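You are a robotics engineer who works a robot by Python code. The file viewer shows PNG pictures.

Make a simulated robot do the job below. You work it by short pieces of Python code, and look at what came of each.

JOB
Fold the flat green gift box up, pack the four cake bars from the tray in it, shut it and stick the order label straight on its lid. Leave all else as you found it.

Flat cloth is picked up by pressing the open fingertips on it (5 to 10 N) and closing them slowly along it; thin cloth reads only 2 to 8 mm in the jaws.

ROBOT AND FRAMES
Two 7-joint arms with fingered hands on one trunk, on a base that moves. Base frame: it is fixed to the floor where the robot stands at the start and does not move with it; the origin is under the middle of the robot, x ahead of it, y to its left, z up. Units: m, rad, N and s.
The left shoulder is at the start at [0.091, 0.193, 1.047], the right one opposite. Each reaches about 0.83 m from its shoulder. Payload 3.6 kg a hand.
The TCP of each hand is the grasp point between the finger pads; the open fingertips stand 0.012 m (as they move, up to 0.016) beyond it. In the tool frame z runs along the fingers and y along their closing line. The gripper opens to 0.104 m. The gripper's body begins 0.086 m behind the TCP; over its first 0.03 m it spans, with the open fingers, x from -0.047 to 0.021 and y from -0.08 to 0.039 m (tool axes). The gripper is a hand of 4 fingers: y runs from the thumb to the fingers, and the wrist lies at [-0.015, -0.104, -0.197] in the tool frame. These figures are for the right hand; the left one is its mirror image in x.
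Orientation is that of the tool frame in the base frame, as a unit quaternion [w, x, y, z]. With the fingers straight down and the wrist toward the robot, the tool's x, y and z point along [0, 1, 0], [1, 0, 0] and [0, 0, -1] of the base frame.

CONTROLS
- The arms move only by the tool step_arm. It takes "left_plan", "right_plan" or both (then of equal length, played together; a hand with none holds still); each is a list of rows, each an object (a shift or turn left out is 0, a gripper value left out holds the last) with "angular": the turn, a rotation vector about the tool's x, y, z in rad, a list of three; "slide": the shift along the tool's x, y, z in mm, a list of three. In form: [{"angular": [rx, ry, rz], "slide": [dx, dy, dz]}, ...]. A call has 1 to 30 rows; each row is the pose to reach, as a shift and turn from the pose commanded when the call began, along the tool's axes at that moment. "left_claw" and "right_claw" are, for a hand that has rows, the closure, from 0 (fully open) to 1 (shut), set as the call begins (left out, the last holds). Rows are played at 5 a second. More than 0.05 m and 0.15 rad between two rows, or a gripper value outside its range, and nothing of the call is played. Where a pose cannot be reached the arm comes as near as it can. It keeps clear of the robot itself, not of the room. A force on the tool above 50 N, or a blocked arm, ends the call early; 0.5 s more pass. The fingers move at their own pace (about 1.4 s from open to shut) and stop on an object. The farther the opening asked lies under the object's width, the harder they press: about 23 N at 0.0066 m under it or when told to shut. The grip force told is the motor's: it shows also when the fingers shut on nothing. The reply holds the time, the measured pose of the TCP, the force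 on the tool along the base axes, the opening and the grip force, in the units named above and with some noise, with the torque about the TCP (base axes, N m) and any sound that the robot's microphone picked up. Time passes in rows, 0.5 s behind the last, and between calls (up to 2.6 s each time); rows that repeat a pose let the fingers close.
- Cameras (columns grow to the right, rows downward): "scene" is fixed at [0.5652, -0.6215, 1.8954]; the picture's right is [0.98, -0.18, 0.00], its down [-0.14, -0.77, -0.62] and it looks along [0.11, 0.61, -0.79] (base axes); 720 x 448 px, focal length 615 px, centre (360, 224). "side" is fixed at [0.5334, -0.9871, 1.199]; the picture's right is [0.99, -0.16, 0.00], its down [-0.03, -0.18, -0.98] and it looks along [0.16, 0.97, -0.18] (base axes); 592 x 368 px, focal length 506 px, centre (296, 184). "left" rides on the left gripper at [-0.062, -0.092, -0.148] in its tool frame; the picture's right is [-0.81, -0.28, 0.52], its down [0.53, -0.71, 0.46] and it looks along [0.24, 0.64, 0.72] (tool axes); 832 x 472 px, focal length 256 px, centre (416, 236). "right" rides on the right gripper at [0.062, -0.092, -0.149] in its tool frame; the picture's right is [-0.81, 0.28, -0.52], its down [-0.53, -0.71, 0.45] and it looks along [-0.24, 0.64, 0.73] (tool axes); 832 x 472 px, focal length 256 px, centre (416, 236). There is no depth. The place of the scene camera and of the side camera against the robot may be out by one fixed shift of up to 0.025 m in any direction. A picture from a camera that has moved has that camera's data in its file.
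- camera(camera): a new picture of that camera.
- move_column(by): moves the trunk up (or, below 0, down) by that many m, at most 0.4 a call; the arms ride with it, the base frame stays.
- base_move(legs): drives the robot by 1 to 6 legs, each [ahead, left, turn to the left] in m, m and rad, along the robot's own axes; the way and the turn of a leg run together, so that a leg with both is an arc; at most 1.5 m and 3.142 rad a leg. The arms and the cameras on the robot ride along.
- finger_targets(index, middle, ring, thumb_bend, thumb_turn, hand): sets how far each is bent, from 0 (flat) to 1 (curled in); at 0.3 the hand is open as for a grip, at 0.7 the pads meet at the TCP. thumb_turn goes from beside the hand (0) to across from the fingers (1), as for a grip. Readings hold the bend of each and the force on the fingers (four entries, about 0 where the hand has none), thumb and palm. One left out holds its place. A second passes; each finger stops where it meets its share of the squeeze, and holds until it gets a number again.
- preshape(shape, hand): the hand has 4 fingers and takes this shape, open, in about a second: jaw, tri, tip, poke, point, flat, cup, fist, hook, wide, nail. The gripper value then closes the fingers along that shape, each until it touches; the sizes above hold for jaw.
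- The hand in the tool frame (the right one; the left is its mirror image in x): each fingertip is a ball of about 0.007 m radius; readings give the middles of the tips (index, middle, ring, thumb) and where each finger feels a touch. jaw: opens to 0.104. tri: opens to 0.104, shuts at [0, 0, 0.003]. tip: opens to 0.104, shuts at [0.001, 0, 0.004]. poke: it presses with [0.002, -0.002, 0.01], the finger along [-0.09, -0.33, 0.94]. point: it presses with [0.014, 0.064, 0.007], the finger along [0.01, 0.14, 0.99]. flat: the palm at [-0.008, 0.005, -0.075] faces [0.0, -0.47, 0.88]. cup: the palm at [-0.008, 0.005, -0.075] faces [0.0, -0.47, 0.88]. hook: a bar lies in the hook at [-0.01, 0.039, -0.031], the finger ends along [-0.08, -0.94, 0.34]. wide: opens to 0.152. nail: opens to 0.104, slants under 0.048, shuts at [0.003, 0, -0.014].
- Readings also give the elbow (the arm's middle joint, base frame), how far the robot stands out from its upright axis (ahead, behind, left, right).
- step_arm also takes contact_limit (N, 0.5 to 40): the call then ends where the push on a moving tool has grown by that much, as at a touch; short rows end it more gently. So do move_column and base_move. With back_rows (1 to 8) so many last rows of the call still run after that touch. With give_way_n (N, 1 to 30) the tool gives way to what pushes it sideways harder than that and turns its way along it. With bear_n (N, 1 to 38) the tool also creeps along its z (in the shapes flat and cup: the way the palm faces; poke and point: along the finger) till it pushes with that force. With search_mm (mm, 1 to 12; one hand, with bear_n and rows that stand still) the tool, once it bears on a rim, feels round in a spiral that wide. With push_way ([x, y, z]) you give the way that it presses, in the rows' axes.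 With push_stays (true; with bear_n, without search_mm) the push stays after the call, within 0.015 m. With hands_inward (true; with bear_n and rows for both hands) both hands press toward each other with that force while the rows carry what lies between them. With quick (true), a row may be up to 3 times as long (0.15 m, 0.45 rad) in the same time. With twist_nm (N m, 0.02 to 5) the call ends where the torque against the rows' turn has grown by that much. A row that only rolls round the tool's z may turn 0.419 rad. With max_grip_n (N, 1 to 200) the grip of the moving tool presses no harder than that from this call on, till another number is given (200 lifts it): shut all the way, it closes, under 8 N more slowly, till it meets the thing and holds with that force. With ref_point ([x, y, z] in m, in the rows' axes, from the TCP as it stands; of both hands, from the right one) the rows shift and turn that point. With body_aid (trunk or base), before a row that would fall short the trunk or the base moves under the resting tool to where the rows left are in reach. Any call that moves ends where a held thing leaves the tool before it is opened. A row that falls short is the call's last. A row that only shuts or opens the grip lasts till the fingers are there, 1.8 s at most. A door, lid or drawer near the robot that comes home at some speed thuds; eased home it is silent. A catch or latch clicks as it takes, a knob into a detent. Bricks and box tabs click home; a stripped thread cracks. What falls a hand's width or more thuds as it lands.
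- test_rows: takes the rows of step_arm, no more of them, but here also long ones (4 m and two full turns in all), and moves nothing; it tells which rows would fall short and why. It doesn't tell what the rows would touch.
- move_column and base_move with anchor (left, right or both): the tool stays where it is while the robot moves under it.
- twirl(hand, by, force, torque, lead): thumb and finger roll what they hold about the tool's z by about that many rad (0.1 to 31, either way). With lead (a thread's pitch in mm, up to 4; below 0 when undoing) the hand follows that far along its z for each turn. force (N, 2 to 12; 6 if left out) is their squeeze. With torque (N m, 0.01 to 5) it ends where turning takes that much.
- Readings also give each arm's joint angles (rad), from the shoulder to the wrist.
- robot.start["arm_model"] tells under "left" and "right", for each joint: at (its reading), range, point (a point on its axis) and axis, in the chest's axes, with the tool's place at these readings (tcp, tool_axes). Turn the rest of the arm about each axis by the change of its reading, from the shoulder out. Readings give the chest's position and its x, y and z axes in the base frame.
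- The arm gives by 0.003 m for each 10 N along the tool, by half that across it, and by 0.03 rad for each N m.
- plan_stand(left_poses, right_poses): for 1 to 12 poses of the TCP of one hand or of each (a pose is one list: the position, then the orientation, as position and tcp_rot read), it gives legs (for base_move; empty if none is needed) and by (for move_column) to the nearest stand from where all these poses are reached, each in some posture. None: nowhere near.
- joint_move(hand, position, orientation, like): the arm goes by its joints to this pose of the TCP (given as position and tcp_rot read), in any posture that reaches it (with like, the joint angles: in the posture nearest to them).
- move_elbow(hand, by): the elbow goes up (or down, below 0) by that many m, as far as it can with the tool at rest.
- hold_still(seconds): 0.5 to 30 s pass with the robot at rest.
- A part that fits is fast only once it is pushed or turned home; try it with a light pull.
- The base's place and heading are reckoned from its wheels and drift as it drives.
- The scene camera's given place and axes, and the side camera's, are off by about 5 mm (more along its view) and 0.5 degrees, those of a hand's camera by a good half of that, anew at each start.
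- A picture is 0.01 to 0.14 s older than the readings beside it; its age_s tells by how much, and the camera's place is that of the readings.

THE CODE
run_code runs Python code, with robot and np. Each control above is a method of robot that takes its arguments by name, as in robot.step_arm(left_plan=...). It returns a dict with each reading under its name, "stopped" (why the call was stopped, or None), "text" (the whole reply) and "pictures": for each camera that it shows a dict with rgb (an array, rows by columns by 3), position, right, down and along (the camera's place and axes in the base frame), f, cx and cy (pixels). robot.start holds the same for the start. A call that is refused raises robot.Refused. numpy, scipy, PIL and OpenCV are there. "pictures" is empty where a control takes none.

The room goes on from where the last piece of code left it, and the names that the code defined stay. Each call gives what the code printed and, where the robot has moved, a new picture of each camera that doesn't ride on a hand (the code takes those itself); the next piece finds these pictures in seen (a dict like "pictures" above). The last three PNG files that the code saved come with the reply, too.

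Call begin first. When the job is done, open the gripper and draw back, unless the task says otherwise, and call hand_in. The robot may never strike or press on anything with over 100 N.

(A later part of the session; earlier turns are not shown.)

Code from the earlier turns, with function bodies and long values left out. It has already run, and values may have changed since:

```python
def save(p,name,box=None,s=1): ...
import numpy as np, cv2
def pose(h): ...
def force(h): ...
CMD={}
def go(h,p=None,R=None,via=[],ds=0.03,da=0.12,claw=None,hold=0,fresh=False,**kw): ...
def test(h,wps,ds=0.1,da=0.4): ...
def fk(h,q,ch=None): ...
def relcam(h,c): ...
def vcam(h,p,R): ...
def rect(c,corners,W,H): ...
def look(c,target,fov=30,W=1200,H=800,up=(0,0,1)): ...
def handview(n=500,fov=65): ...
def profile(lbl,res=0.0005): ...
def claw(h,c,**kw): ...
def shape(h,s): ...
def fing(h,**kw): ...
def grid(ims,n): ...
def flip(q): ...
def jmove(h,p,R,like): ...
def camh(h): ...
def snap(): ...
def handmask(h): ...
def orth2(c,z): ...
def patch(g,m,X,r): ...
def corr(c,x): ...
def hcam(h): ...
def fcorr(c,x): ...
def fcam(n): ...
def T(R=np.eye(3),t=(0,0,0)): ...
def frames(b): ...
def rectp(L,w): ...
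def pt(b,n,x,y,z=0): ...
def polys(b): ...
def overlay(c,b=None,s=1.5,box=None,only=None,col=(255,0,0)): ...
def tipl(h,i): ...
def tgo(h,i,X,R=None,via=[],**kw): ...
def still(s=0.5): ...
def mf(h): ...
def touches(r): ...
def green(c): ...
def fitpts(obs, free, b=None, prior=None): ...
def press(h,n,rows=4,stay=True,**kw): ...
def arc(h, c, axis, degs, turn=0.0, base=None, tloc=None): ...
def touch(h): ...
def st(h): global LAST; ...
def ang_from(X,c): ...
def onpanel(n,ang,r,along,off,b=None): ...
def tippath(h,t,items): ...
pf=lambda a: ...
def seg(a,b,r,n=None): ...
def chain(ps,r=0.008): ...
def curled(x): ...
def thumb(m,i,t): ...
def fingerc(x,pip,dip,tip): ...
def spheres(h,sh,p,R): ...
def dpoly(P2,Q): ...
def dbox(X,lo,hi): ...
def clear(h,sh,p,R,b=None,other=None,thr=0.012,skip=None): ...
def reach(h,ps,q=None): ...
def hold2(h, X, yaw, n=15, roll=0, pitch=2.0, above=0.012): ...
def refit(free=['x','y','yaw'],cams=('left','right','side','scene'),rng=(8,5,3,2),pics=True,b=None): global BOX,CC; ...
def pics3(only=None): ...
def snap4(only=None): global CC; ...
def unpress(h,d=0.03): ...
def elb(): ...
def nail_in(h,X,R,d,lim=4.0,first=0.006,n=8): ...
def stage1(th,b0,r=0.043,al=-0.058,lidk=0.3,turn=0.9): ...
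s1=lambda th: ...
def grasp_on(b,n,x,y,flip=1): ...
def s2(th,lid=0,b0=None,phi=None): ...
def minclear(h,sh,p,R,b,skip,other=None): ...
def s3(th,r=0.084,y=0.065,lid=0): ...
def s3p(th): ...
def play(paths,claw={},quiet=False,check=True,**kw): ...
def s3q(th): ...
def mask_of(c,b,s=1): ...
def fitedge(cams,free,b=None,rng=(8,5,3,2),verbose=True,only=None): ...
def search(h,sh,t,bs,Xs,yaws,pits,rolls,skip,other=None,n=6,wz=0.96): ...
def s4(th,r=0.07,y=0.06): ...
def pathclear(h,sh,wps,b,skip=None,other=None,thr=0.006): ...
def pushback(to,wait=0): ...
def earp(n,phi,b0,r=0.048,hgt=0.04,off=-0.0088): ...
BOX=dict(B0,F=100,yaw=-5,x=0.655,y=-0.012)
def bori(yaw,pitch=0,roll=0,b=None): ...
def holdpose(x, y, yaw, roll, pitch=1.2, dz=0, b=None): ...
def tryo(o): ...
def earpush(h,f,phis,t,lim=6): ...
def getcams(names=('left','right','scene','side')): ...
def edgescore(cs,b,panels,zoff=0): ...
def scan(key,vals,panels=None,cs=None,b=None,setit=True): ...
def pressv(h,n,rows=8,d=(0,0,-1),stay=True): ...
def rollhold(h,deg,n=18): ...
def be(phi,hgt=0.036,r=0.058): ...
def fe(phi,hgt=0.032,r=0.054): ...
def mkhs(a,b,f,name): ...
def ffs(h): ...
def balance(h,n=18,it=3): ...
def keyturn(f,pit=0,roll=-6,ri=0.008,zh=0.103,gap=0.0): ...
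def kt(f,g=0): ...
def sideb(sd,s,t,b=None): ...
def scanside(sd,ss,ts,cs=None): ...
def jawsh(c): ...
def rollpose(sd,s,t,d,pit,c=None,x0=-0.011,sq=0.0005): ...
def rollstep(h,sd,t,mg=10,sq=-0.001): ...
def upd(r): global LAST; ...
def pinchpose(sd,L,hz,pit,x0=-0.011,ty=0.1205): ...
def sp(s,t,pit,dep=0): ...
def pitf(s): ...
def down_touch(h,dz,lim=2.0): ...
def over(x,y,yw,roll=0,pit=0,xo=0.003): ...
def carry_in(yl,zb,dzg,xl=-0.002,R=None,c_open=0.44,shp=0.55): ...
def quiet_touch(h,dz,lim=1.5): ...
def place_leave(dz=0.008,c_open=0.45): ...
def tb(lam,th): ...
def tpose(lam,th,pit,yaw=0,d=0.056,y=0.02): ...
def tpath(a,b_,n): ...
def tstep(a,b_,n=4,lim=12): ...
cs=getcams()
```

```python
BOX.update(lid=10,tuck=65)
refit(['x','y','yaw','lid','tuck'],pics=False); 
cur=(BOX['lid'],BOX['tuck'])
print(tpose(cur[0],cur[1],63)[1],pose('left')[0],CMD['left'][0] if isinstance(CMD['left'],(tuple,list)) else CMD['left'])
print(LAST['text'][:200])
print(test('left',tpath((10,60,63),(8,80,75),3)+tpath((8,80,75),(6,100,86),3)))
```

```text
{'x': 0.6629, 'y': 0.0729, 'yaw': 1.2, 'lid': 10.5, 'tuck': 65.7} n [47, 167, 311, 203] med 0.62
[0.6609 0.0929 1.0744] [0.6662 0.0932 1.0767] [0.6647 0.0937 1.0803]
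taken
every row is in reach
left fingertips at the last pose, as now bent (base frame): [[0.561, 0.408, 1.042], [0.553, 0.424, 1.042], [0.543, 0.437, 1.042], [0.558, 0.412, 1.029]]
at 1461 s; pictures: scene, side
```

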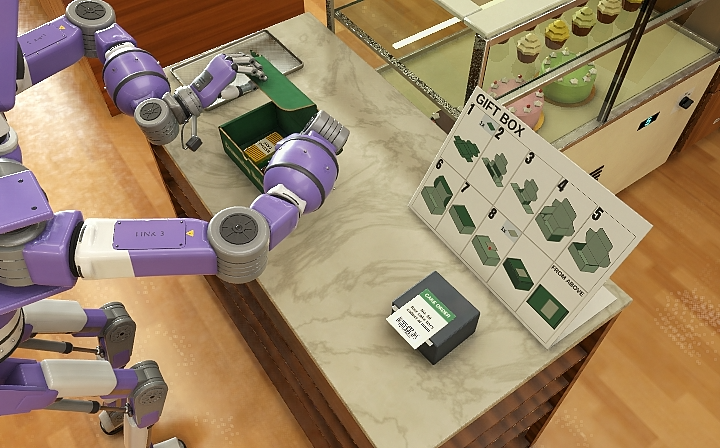

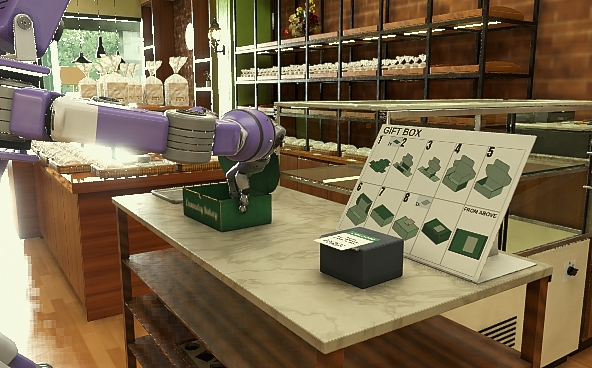

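```python
def tpath(a,b_,n,d=0.051):
    return [tpose(*(np.array(a)+(np.array(b_)-np.array(a))*k/n),d=d)[1:] for k in range(1,n+1)]
print(tpose(10.5,65.7,63,d=0.051)[1])
tstep((10.5,63,63),(8,80,75),n=3,lim=8)
elb()
tstep((8,80,75),(7,94,84),n=3,lim=8)
elb()
BOX.update(lid=7,tuck=96)
refit(['x','y','yaw','lid','tuck'],pics=True)
```

```text
[0.6658 0.093  1.0731]
  > left joints allow a turn about the tool's z of: [2.269, -2.618]
left p [0.6704 0.0941 1.0611] z [ 0.97  0.03 -0.24] y [0.24 0.   0.97] F [-2.5  1.6 11.5] open 0.0001 ff [10.2, 19.9, 3.2, 0.0, 21.5, 0.0]
(8, 80, 75) p [0.6704 0.0941 1.0611] FL [-2.47  1.57 11.5 ] FR [1.14 0.8  3.5 ] [10.2 19.9  3.2  0.  21.5  0. ] None
elbows [0.442 0.376 1.099] [ 0.422 -0.273  1.106]
  > left joints allow a turn about the tool's z of: [5.236, -2.618]
left p [0.674  0.0928 1.0496] z [ 1.    0.03 -0.08] y [0.08 0.   1.  ] F [-1.6  0.1 13.8] open 0.0001 ff [10.9, 22.1, 3.5, 0.0, 22.3, 0.1]
(7, 94, 84) p [0.674  0.0928 1.0496] FL [-1.61  0.08 13.8 ] FR [1.03 1.29 3.4 ] [10.9 22.1  3.5  0.  22.3  0.1] None
elbows [0.437 0.369 1.073] [ 0.421 -0.273  1.102]
{'x': 0.6626, 'y': 0.0729, 'yaw': 1.5, 'lid': 6.7, 'tuck': 99.2} n [35, 218, 314, 201] med 0.61
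at 1464 s; pictures: scene, side, a.png, b.png, c.png
```

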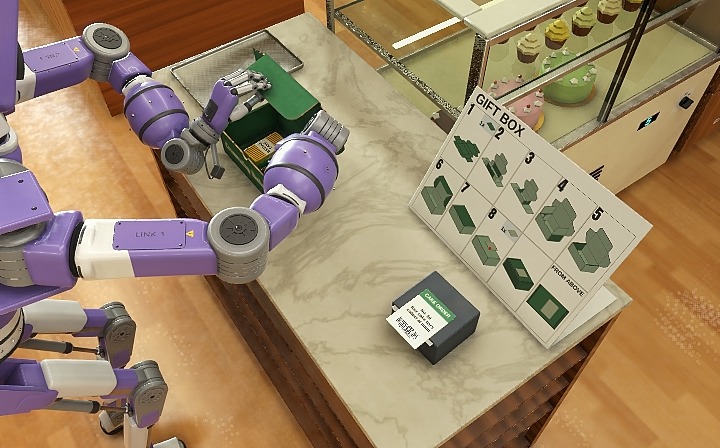

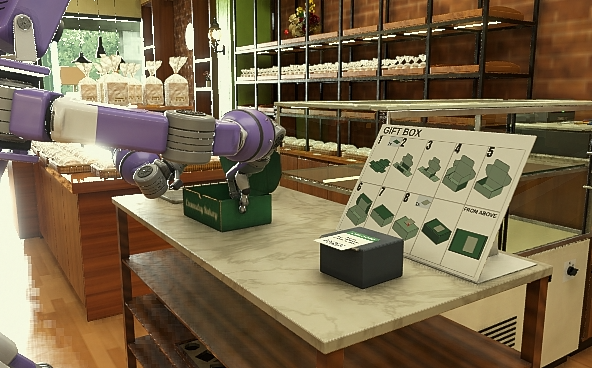

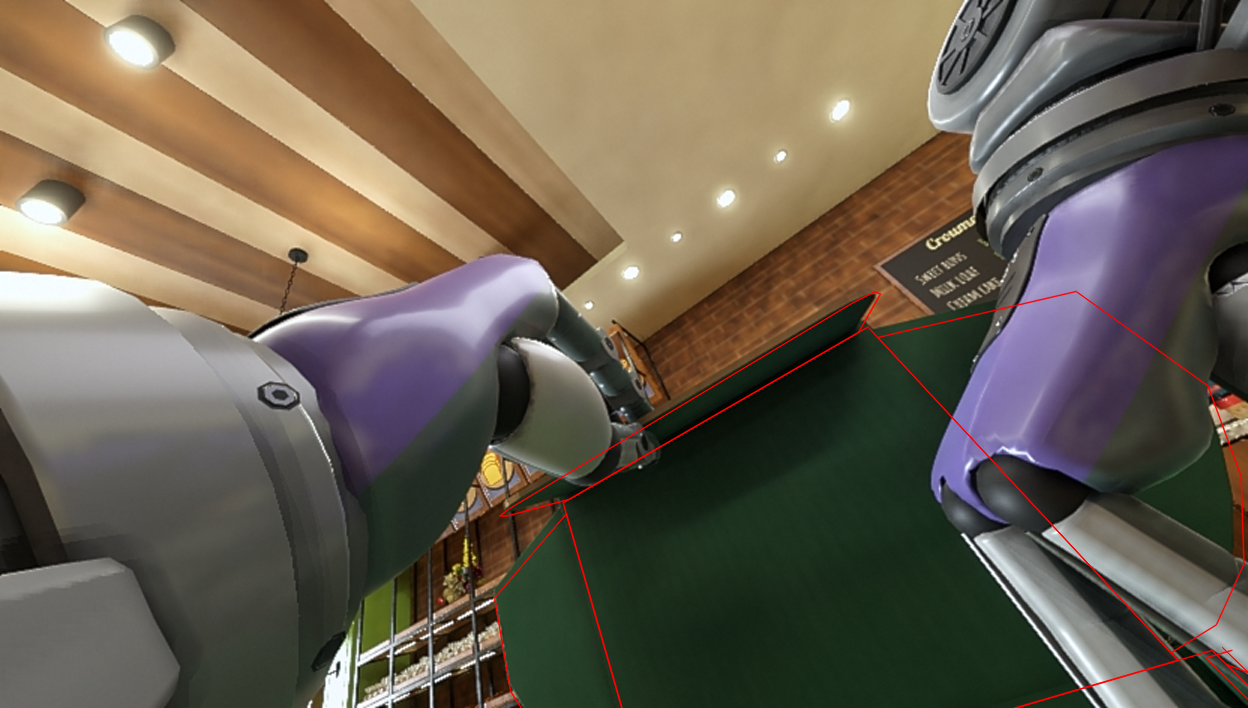

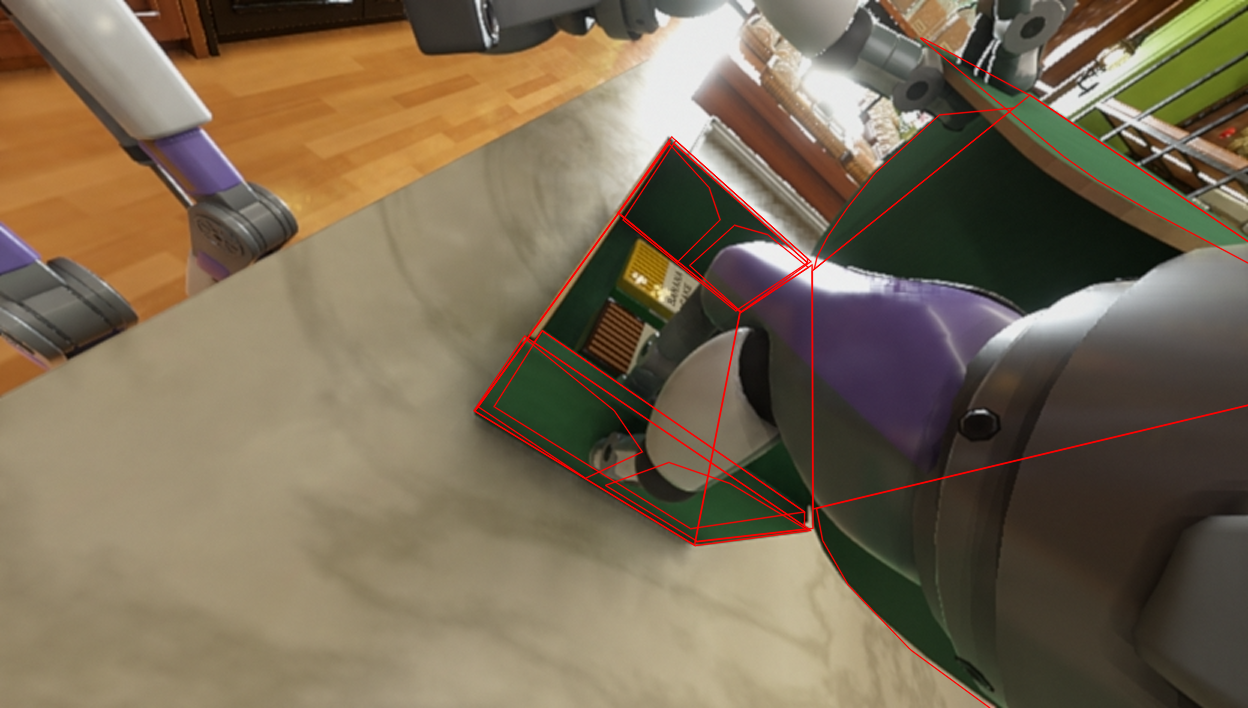

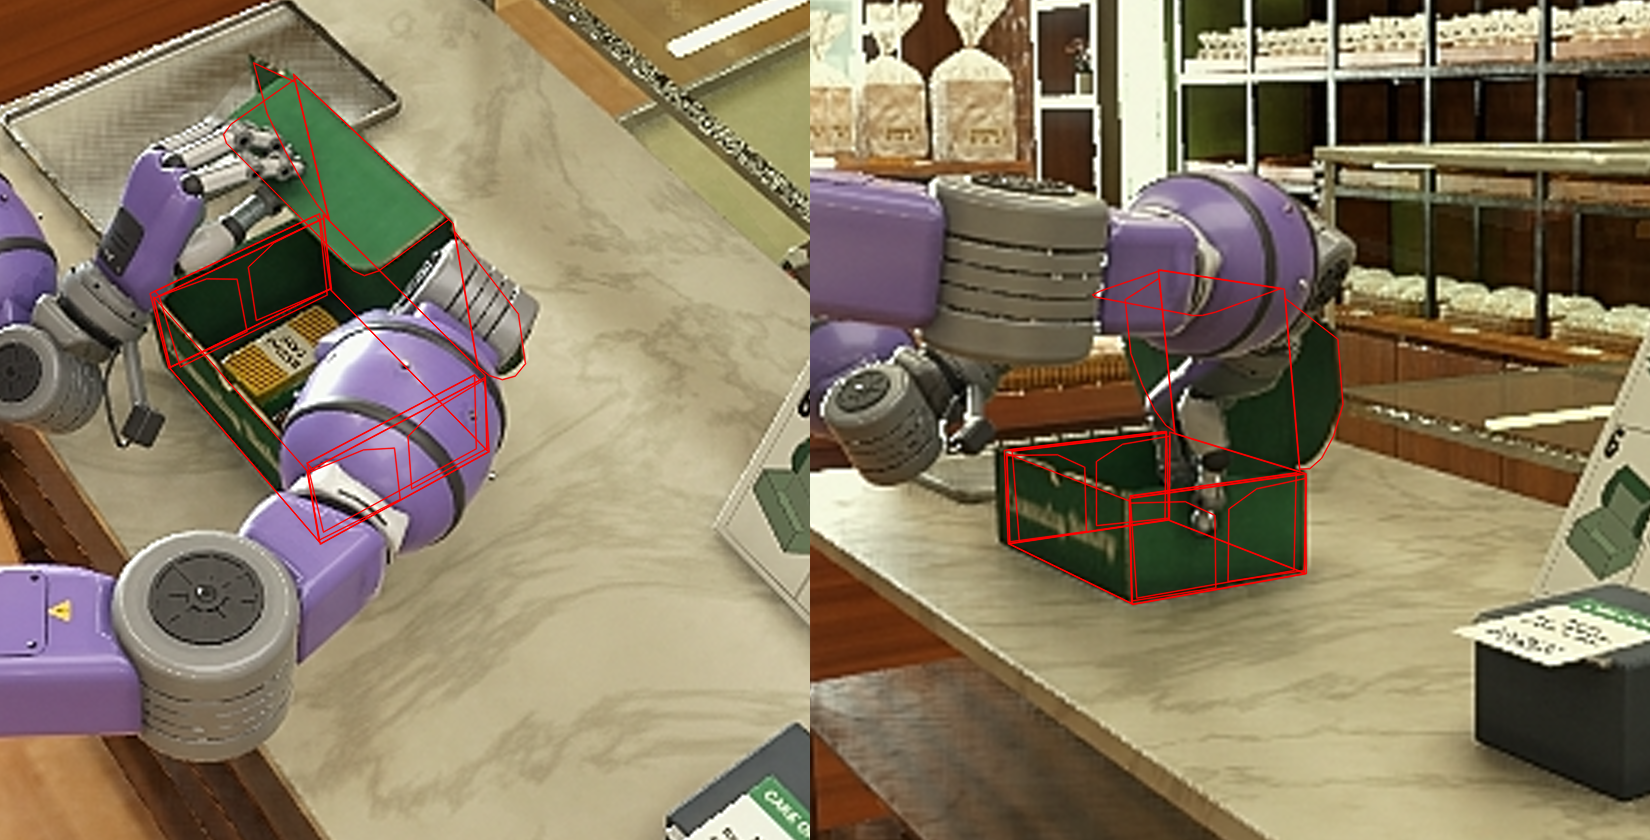

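```python
prev=(7,94,84)
for t in [(6.5,88,80),(6,82,75),(5,76,70),(4,70,65)]:
    tstep(prev,t,n=2,lim=20); prev=t
    print('   mean',np.round(mf('left'),2))
    if force('left')[2]<0.5: break
```

```text
> left joints allow a turn about the tool's z of: [2.443, -2.618]
left p [0.6752 0.0945 1.0543] z [ 0.99  0.03 -0.15] y [ 0.15 -0.    0.99] F [-1.7 -1.2  9.4] open 0.0001 ff [10.9, 18.2, 3.2, 0.0, 21.9, 0.0]
(6.5, 88, 80) p [0.6752 0.0945 1.0543] FL [-1.66 -1.22  9.4 ] FR [1.38 0.14 3.9 ] [10.9 18.2  3.2  0.  21.9  0. ] None
   mean [-1.19 -0.2  10.21]
  > left joints allow a turn about the tool's z of: [2.269, -2.618]
left p [0.6751 0.0937 1.0596] z [ 0.97  0.03 -0.25] y [0.25 0.01 0.97] F [-1.3 -0.7  9.2] open 0.0001 ff [10.8, 16.7, 3.2, 0.1, 21.9, 0.0]
(6, 82, 75) p [0.6751 0.0937 1.0596] FL [-1.32 -0.72  9.2 ] FR [-0.11  0.49  3.4 ] [10.8 16.7  3.2  0.1 21.9  0. ] None
   mean [-0.86  0.22  8.75]
  > left joints allow a turn about the tool's z of: [2.094, -2.269]
left p [0.6805 0.0929 1.0653] z [ 0.94  0.03 -0.33] y [0.33 0.01 0.94] F [-0.3 -0.5  6.4] open 0.0001 ff [10.5, 15.0, 3.1, 0.1, 21.8, 0.0]
(5, 76, 70) p [0.6805 0.0929 1.0653] FL [-0.25 -0.55  6.4 ] FR [0.29 0.64 4.  ] [10.5 15.   3.1  0.1 21.8  0. ] None
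   mean [-0.58 -0.19  7.  ]
  > left joints allow a turn about the tool's z of: [1.92, -1.92]
left p [0.685  0.093  1.0711] z [ 0.91  0.03 -0.41] y [0.41 0.01 0.91] F [-0.6 -1.7  6.3] open 0.0001 ff [10.5, 14.8, 3.8, 0.1, 22.8, 0.0]
(4, 70, 65) p [0.685  0.093  1.0711] FL [-0.57 -1.72  6.3 ] FR [-0.11  0.71  3.6 ] [10.5 14.8  3.8  0.1 22.8  0. ] None
   mean [-0.37 -0.7   6.83]
at 1468 s; pictures: scene, side
```

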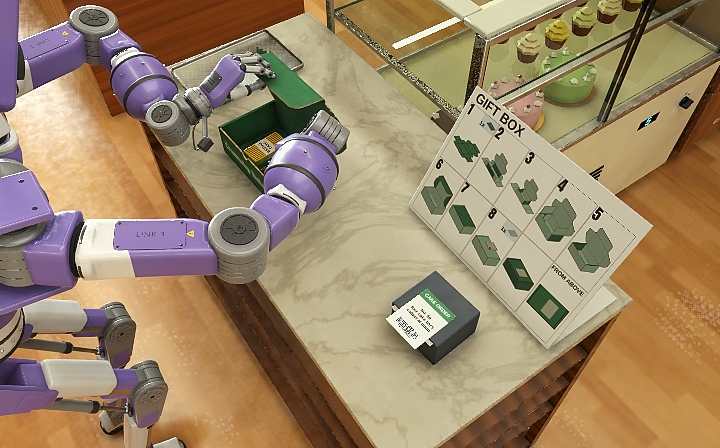

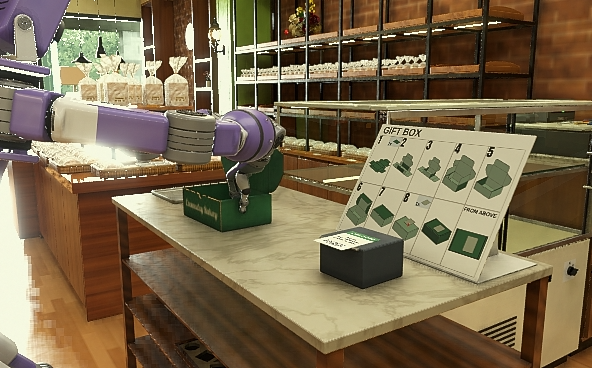

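```python
for t in [(3,62,58),(2,54,51),(1,46,44),(1,38,37),(0,30,30)]:
    tstep(prev,t,n=2,lim=20); prev=t
    print('   mean',np.round(mf('left'),2))
    if mf('left')[2]<0.8: break
BOX.update(lid=prev[0],tuck=prev[1]+4)
refit(['x','y','yaw','lid','tuck'],pics=True)
```

```text
> left joints allow a turn about the tool's z of: [1.745, -1.745]
left p [0.6898 0.094  1.0797] z [ 0.85  0.02 -0.52] y [0.52 0.02 0.85] F [-1.3  1.5  5.6] open 0.0001 ff [9.5, 14.3, 3.8, 0.0, 22.9, 0.0]
(3, 62, 58) p [0.6898 0.094  1.0797] FL [-1.3   1.48  5.6 ] FR [-0.55  0.25  3.8 ] [ 9.5 14.3  3.8  0.  22.9  0. ] None
   mean [-0.35  0.97  5.57]
  > left joints allow a turn about the tool's z of: [1.571, -0.698]
left p [0.6976 0.0948 1.086 ] z [ 0.78  0.02 -0.62] y [0.62 0.02 0.78] F [-0.6 -0.3  6.3] open 0.0001 ff [8.7, 14.6, 4.0, 0.0, 22.8, 0.1]
(2, 54, 51) p [0.6976 0.0948 1.086 ] FL [-0.57 -0.29  6.3 ] FR [0.05 1.3  5.1 ] [ 8.7 14.6  4.   0.  22.8  0.1] None
   mean [0.09 0.11 5.36]
  > left joints allow a turn about the tool's z of: [1.396, -0.698]
left p [0.7051 0.0948 1.0915] z [ 0.7   0.02 -0.71] y [0.71 0.02 0.7 ] F [-0.7 -0.1  4. ] open 0.0001 ff [7.8, 13.3, 4.1, 0.0, 22.4, 0.0]
(1, 46, 44) p [0.7051 0.0948 1.0915] FL [-0.71 -0.11  4.  ] FR [-0.45  0.21  4.6 ] [ 7.8 13.3  4.1  0.  22.4  0. ] None
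   mean [-0.12 -0.76  4.09]
  > left joints allow a turn about the tool's z of: [4.014, -1.745]
left p [0.7118 0.0939 1.0976] z [ 0.61  0.02 -0.79] y [0.79 0.02 0.61] F [-0.4  2.3  3.8] open 0.0001 ff [7.5, 13.8, 4.2, 0.0, 22.8, 0.0]
(1, 38, 37) p [0.7118 0.0939 1.0976] FL [-0.39  2.27  3.8 ] FR [0.35 0.28 4.5 ] [ 7.5 13.8  4.2  0.  22.8  0. ] None
   mean [0.05 0.7  5.05]
  > left joints allow a turn about the tool's z of: [2.793, -2.269]
left p [0.7208 0.0941 1.1017] z [ 0.51  0.01 -0.86] y [0.86 0.03 0.51] F [0.  0.  3.4] open 0.0001 ff [7.2, 13.8, 4.3, 0.0, 23.0, 0.0]
(0, 30, 30) p [0.7208 0.0941 1.1017] FL [0.  0.  3.4] FR [-0.99  0.24  4.  ] [ 7.2 13.8  4.3  0.  23.   0. ] None
   mean [0.29 0.45 3.84]
{'x': 0.6647, 'y': 0.0772, 'yaw': 0.5, 'lid': -5.4, 'tuck': 50.4} n [67, 196, 317, 201] med 0.7
at 1476 s; pictures: scene, side, a.png, b.png, c.png
```

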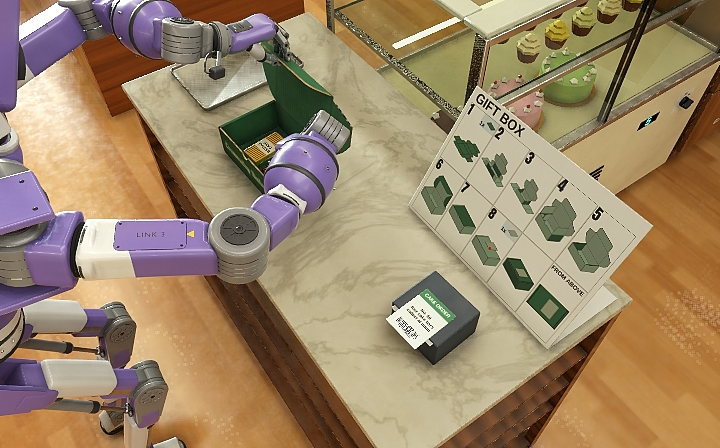

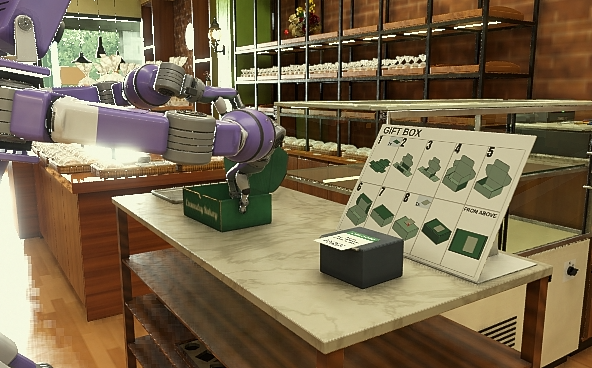

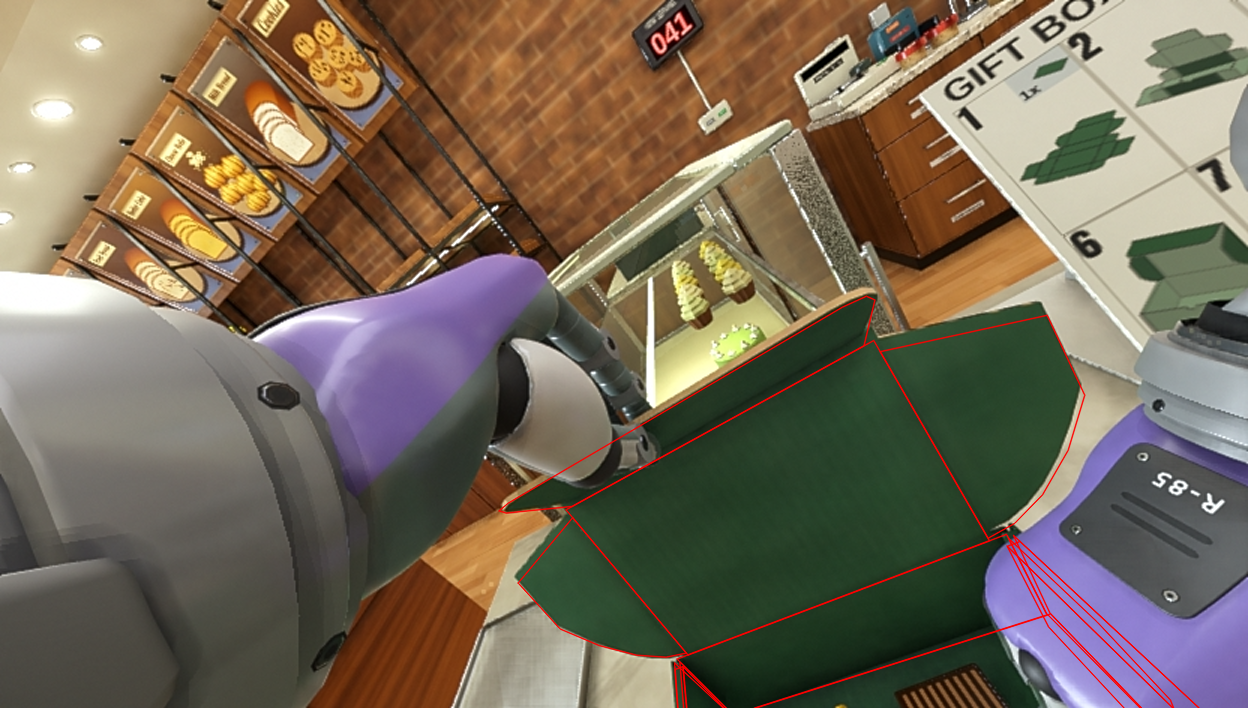

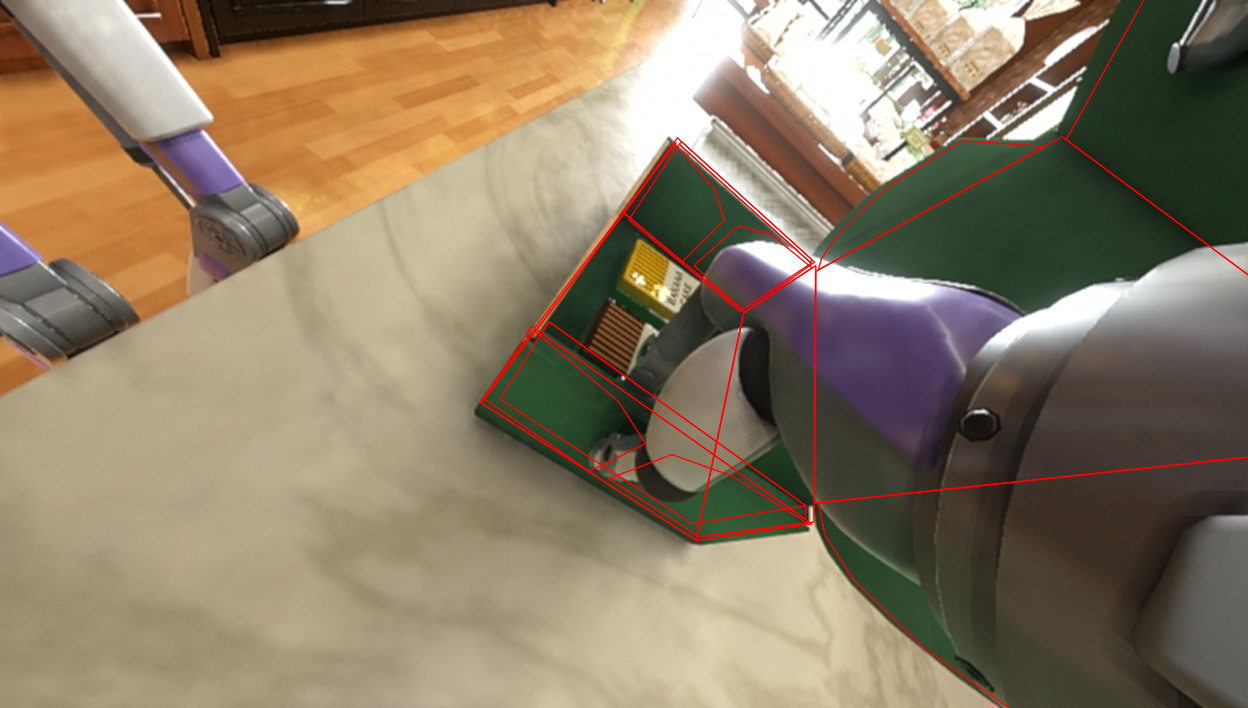

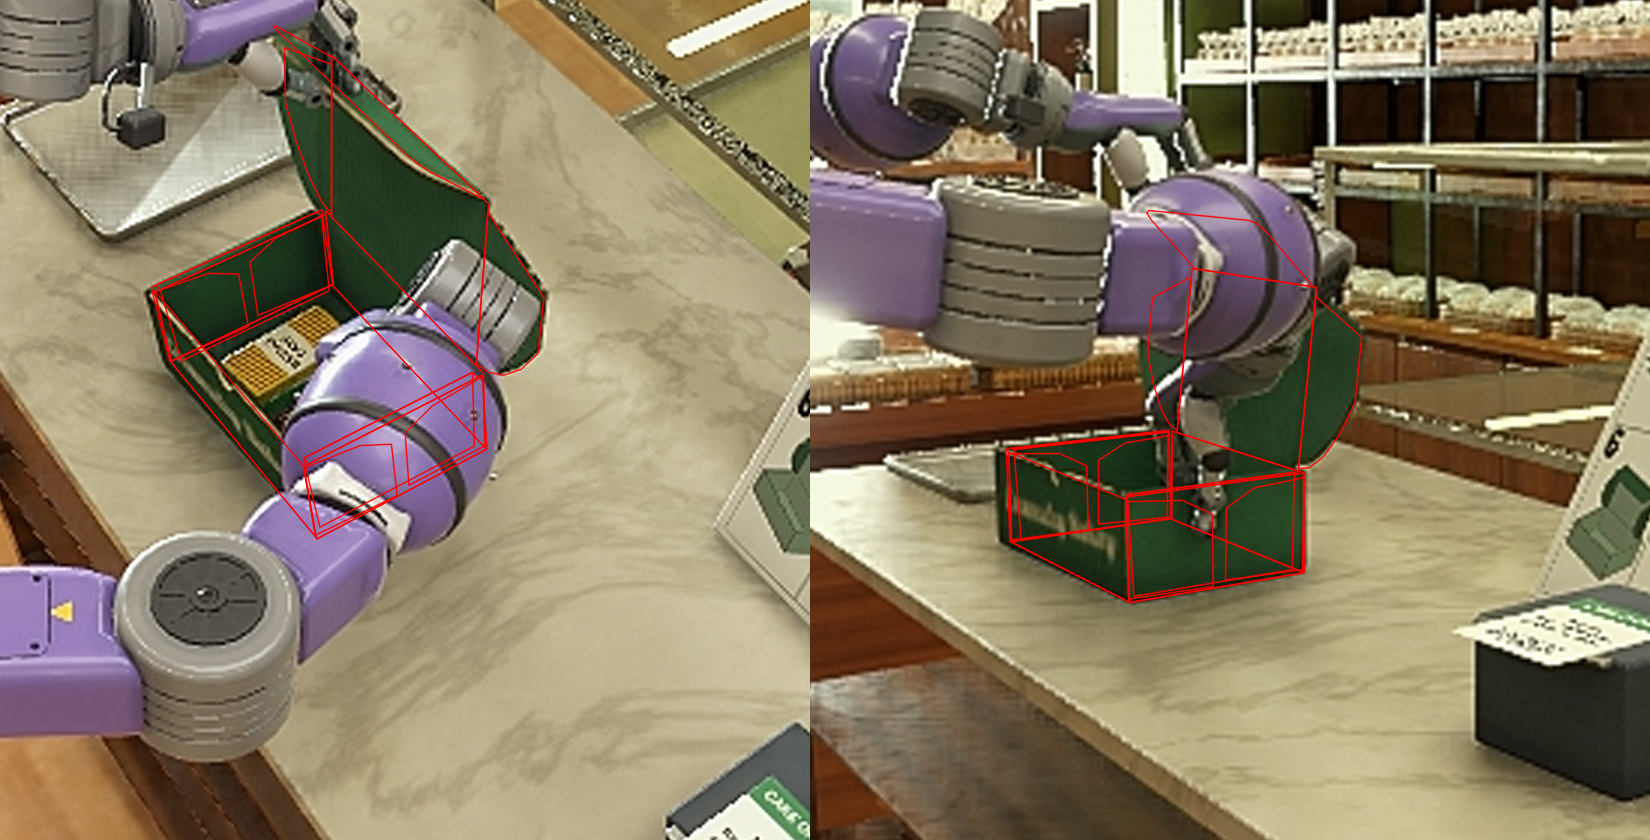

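```python
still(1.0)
print([l for l in LAST['text'].split('\n') if l.startswith('left_')][:6])
claw('left',0.6)
st('left')
p,R=pose('left')
go('left',p-R[:,2]*0.05,R)
BOX.update(x=0.6635,y=0.0735,yaw=1.0,lid=0,tuck=50)
refit(['x','y','yaw','lid','tuck'],pics=True)
```

```text
['left_position: [0.597, 0.4316, 1.1019]', 'left_tcp_rot: [0.14, 0.51, 0.819, 0.222]', 'left_wrist_force: [-0.4, -0.1, 5.1]', 'left_mean force: [0.3, 0.47, 4.06]', 'left_ft_torque: [0.25, -0.19, -0.28]', 'left_opening: 0.0001']
left F [-0.85  0.19 -0.11] idx [0.7477 0.0889 1.1158] thb [0.6973 0.0943 1.0867] ff [0.0, 0.1, 0.0, 0.0, 0.5, 0.0] left_touch: [-, -, -, [-0.0002, -0.0277, -0.0178]] []
!! off target left 0.0109 0.008
  > left joints allow a turn about the tool's z of: [2.967, -2.094]
left p [0.7021 0.0951 1.1381] z [ 0.51  0.02 -0.86] y [0.86 0.02 0.51] F [-0.5  0.  -0.2] open 0.0408 ff [0.0, 0.0, 0.1, 0.0, 0.0, 0.1]
{'x': 0.6645, 'y': 0.0756, 'yaw': 0.6, 'lid': 0.5, 'tuck': 47.4} n [67, 208, 306, 209] med 0.75
at 1482 s; pictures: scene, side, a.png, b.png, c.png
```

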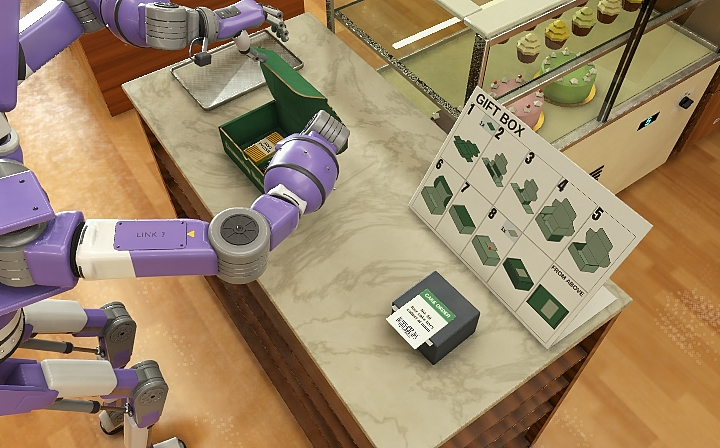

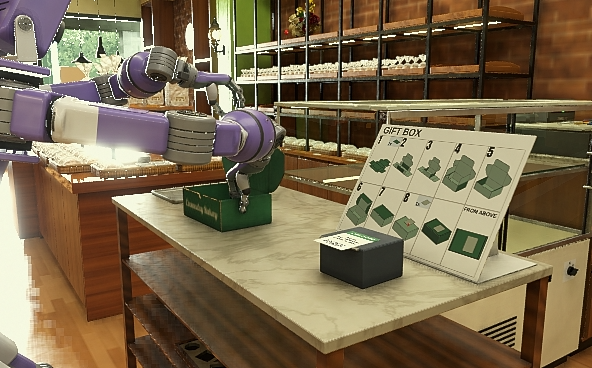

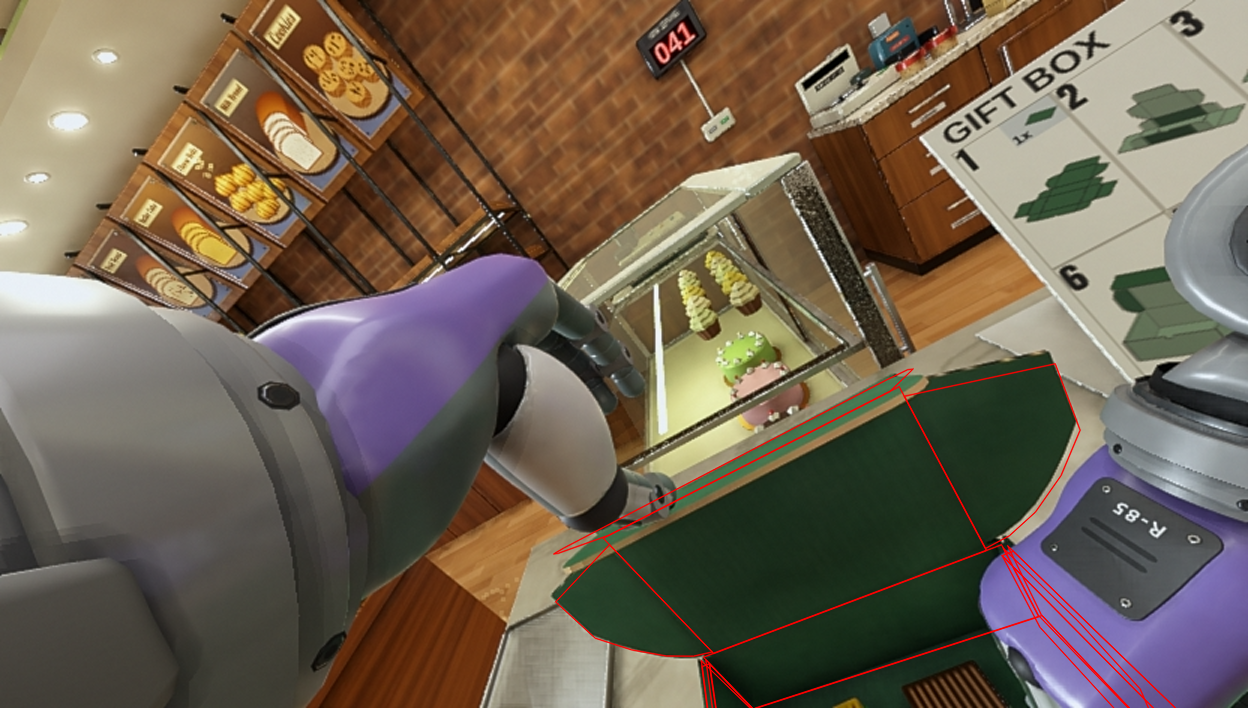

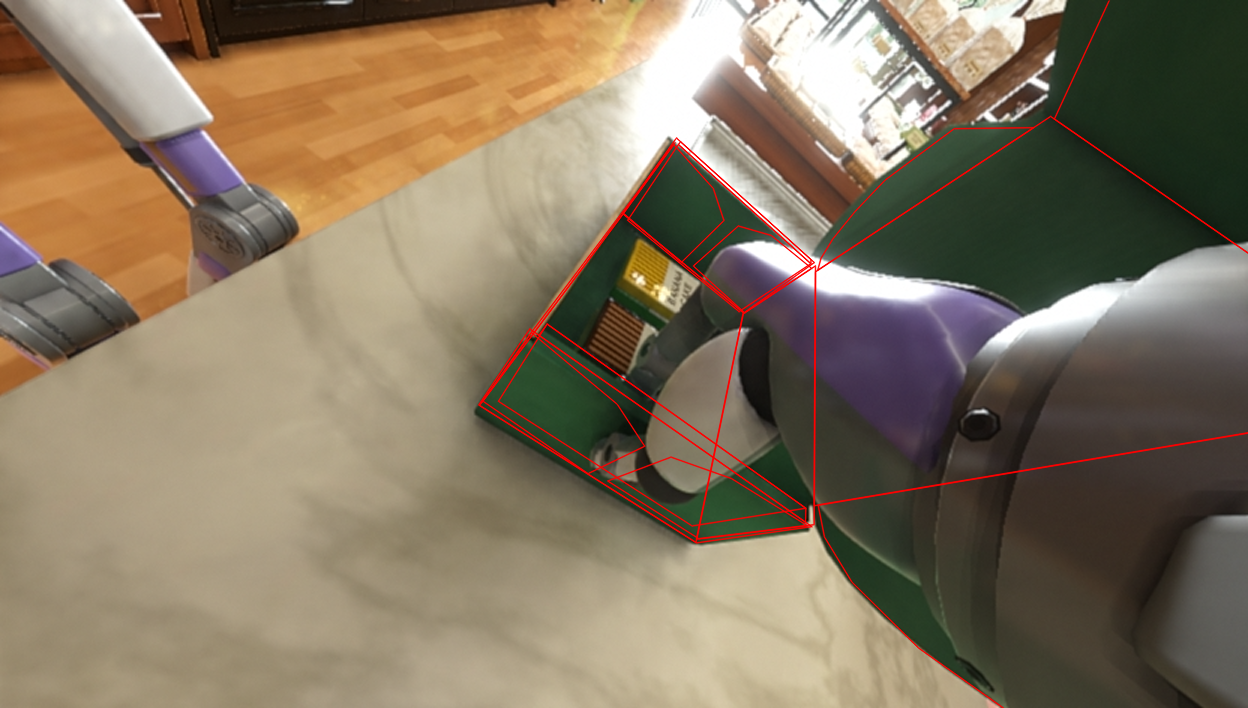

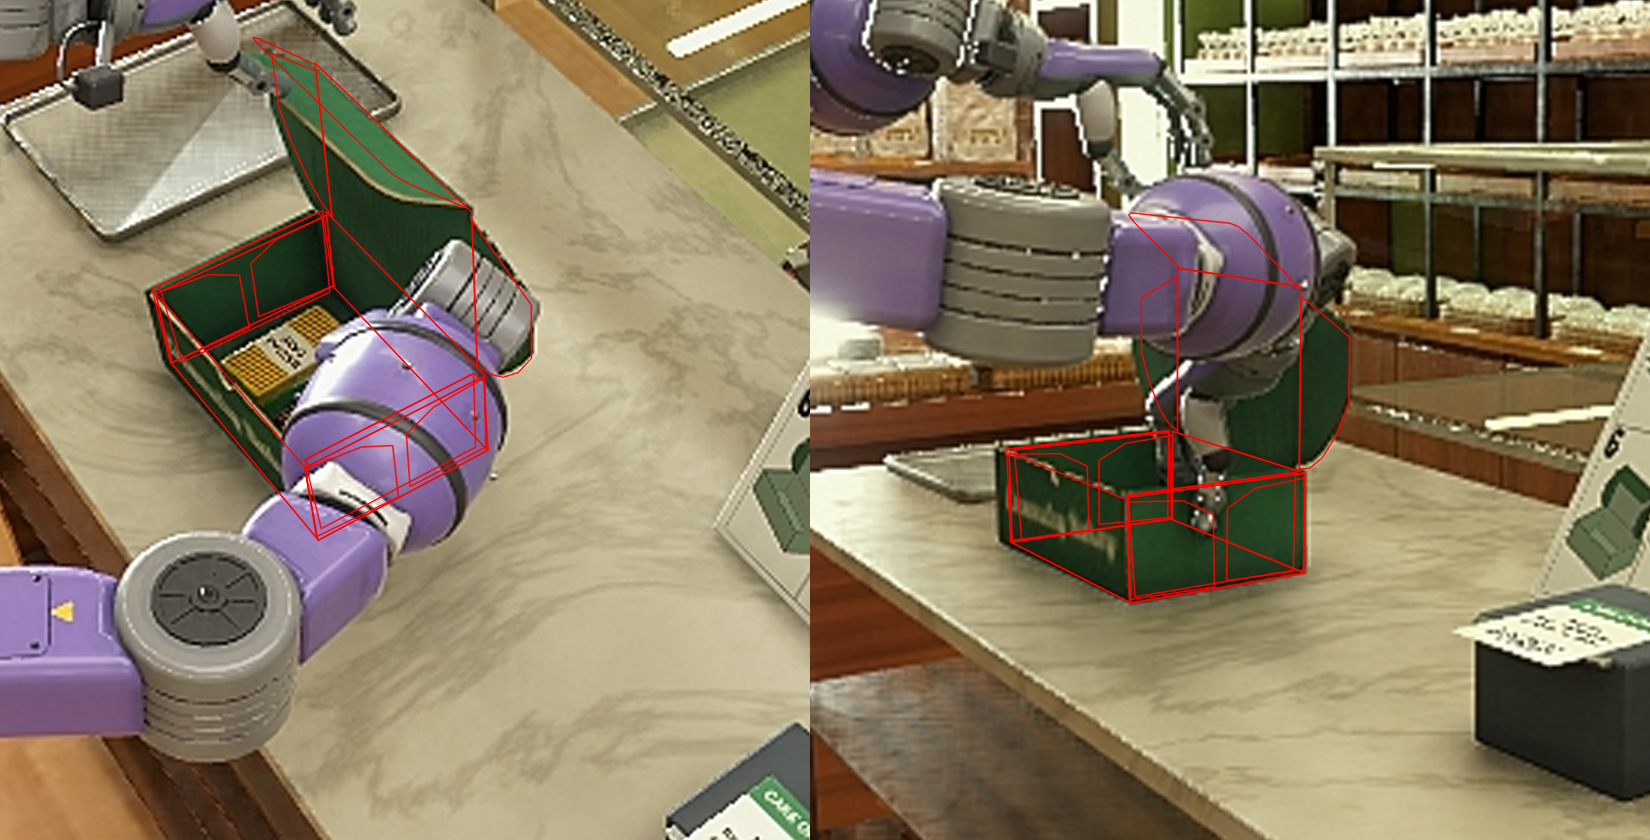

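```python
BOX.update(x=0.6635,y=0.0735,yaw=1.2,lid=0,tuck=60)
refit(['x','y','yaw','lid','tuck','fL','fR'],pics=True)
```

```text
{'x': 0.6647, 'y': 0.0747, 'yaw': 0.5, 'lid': 0.7, 'tuck': 53.5, 'fL': 0.3, 'fR': -4.2} n [62, 233, 298, 214] med 0.71
at 1482 s; pictures: a.png, b.png, c.png
```

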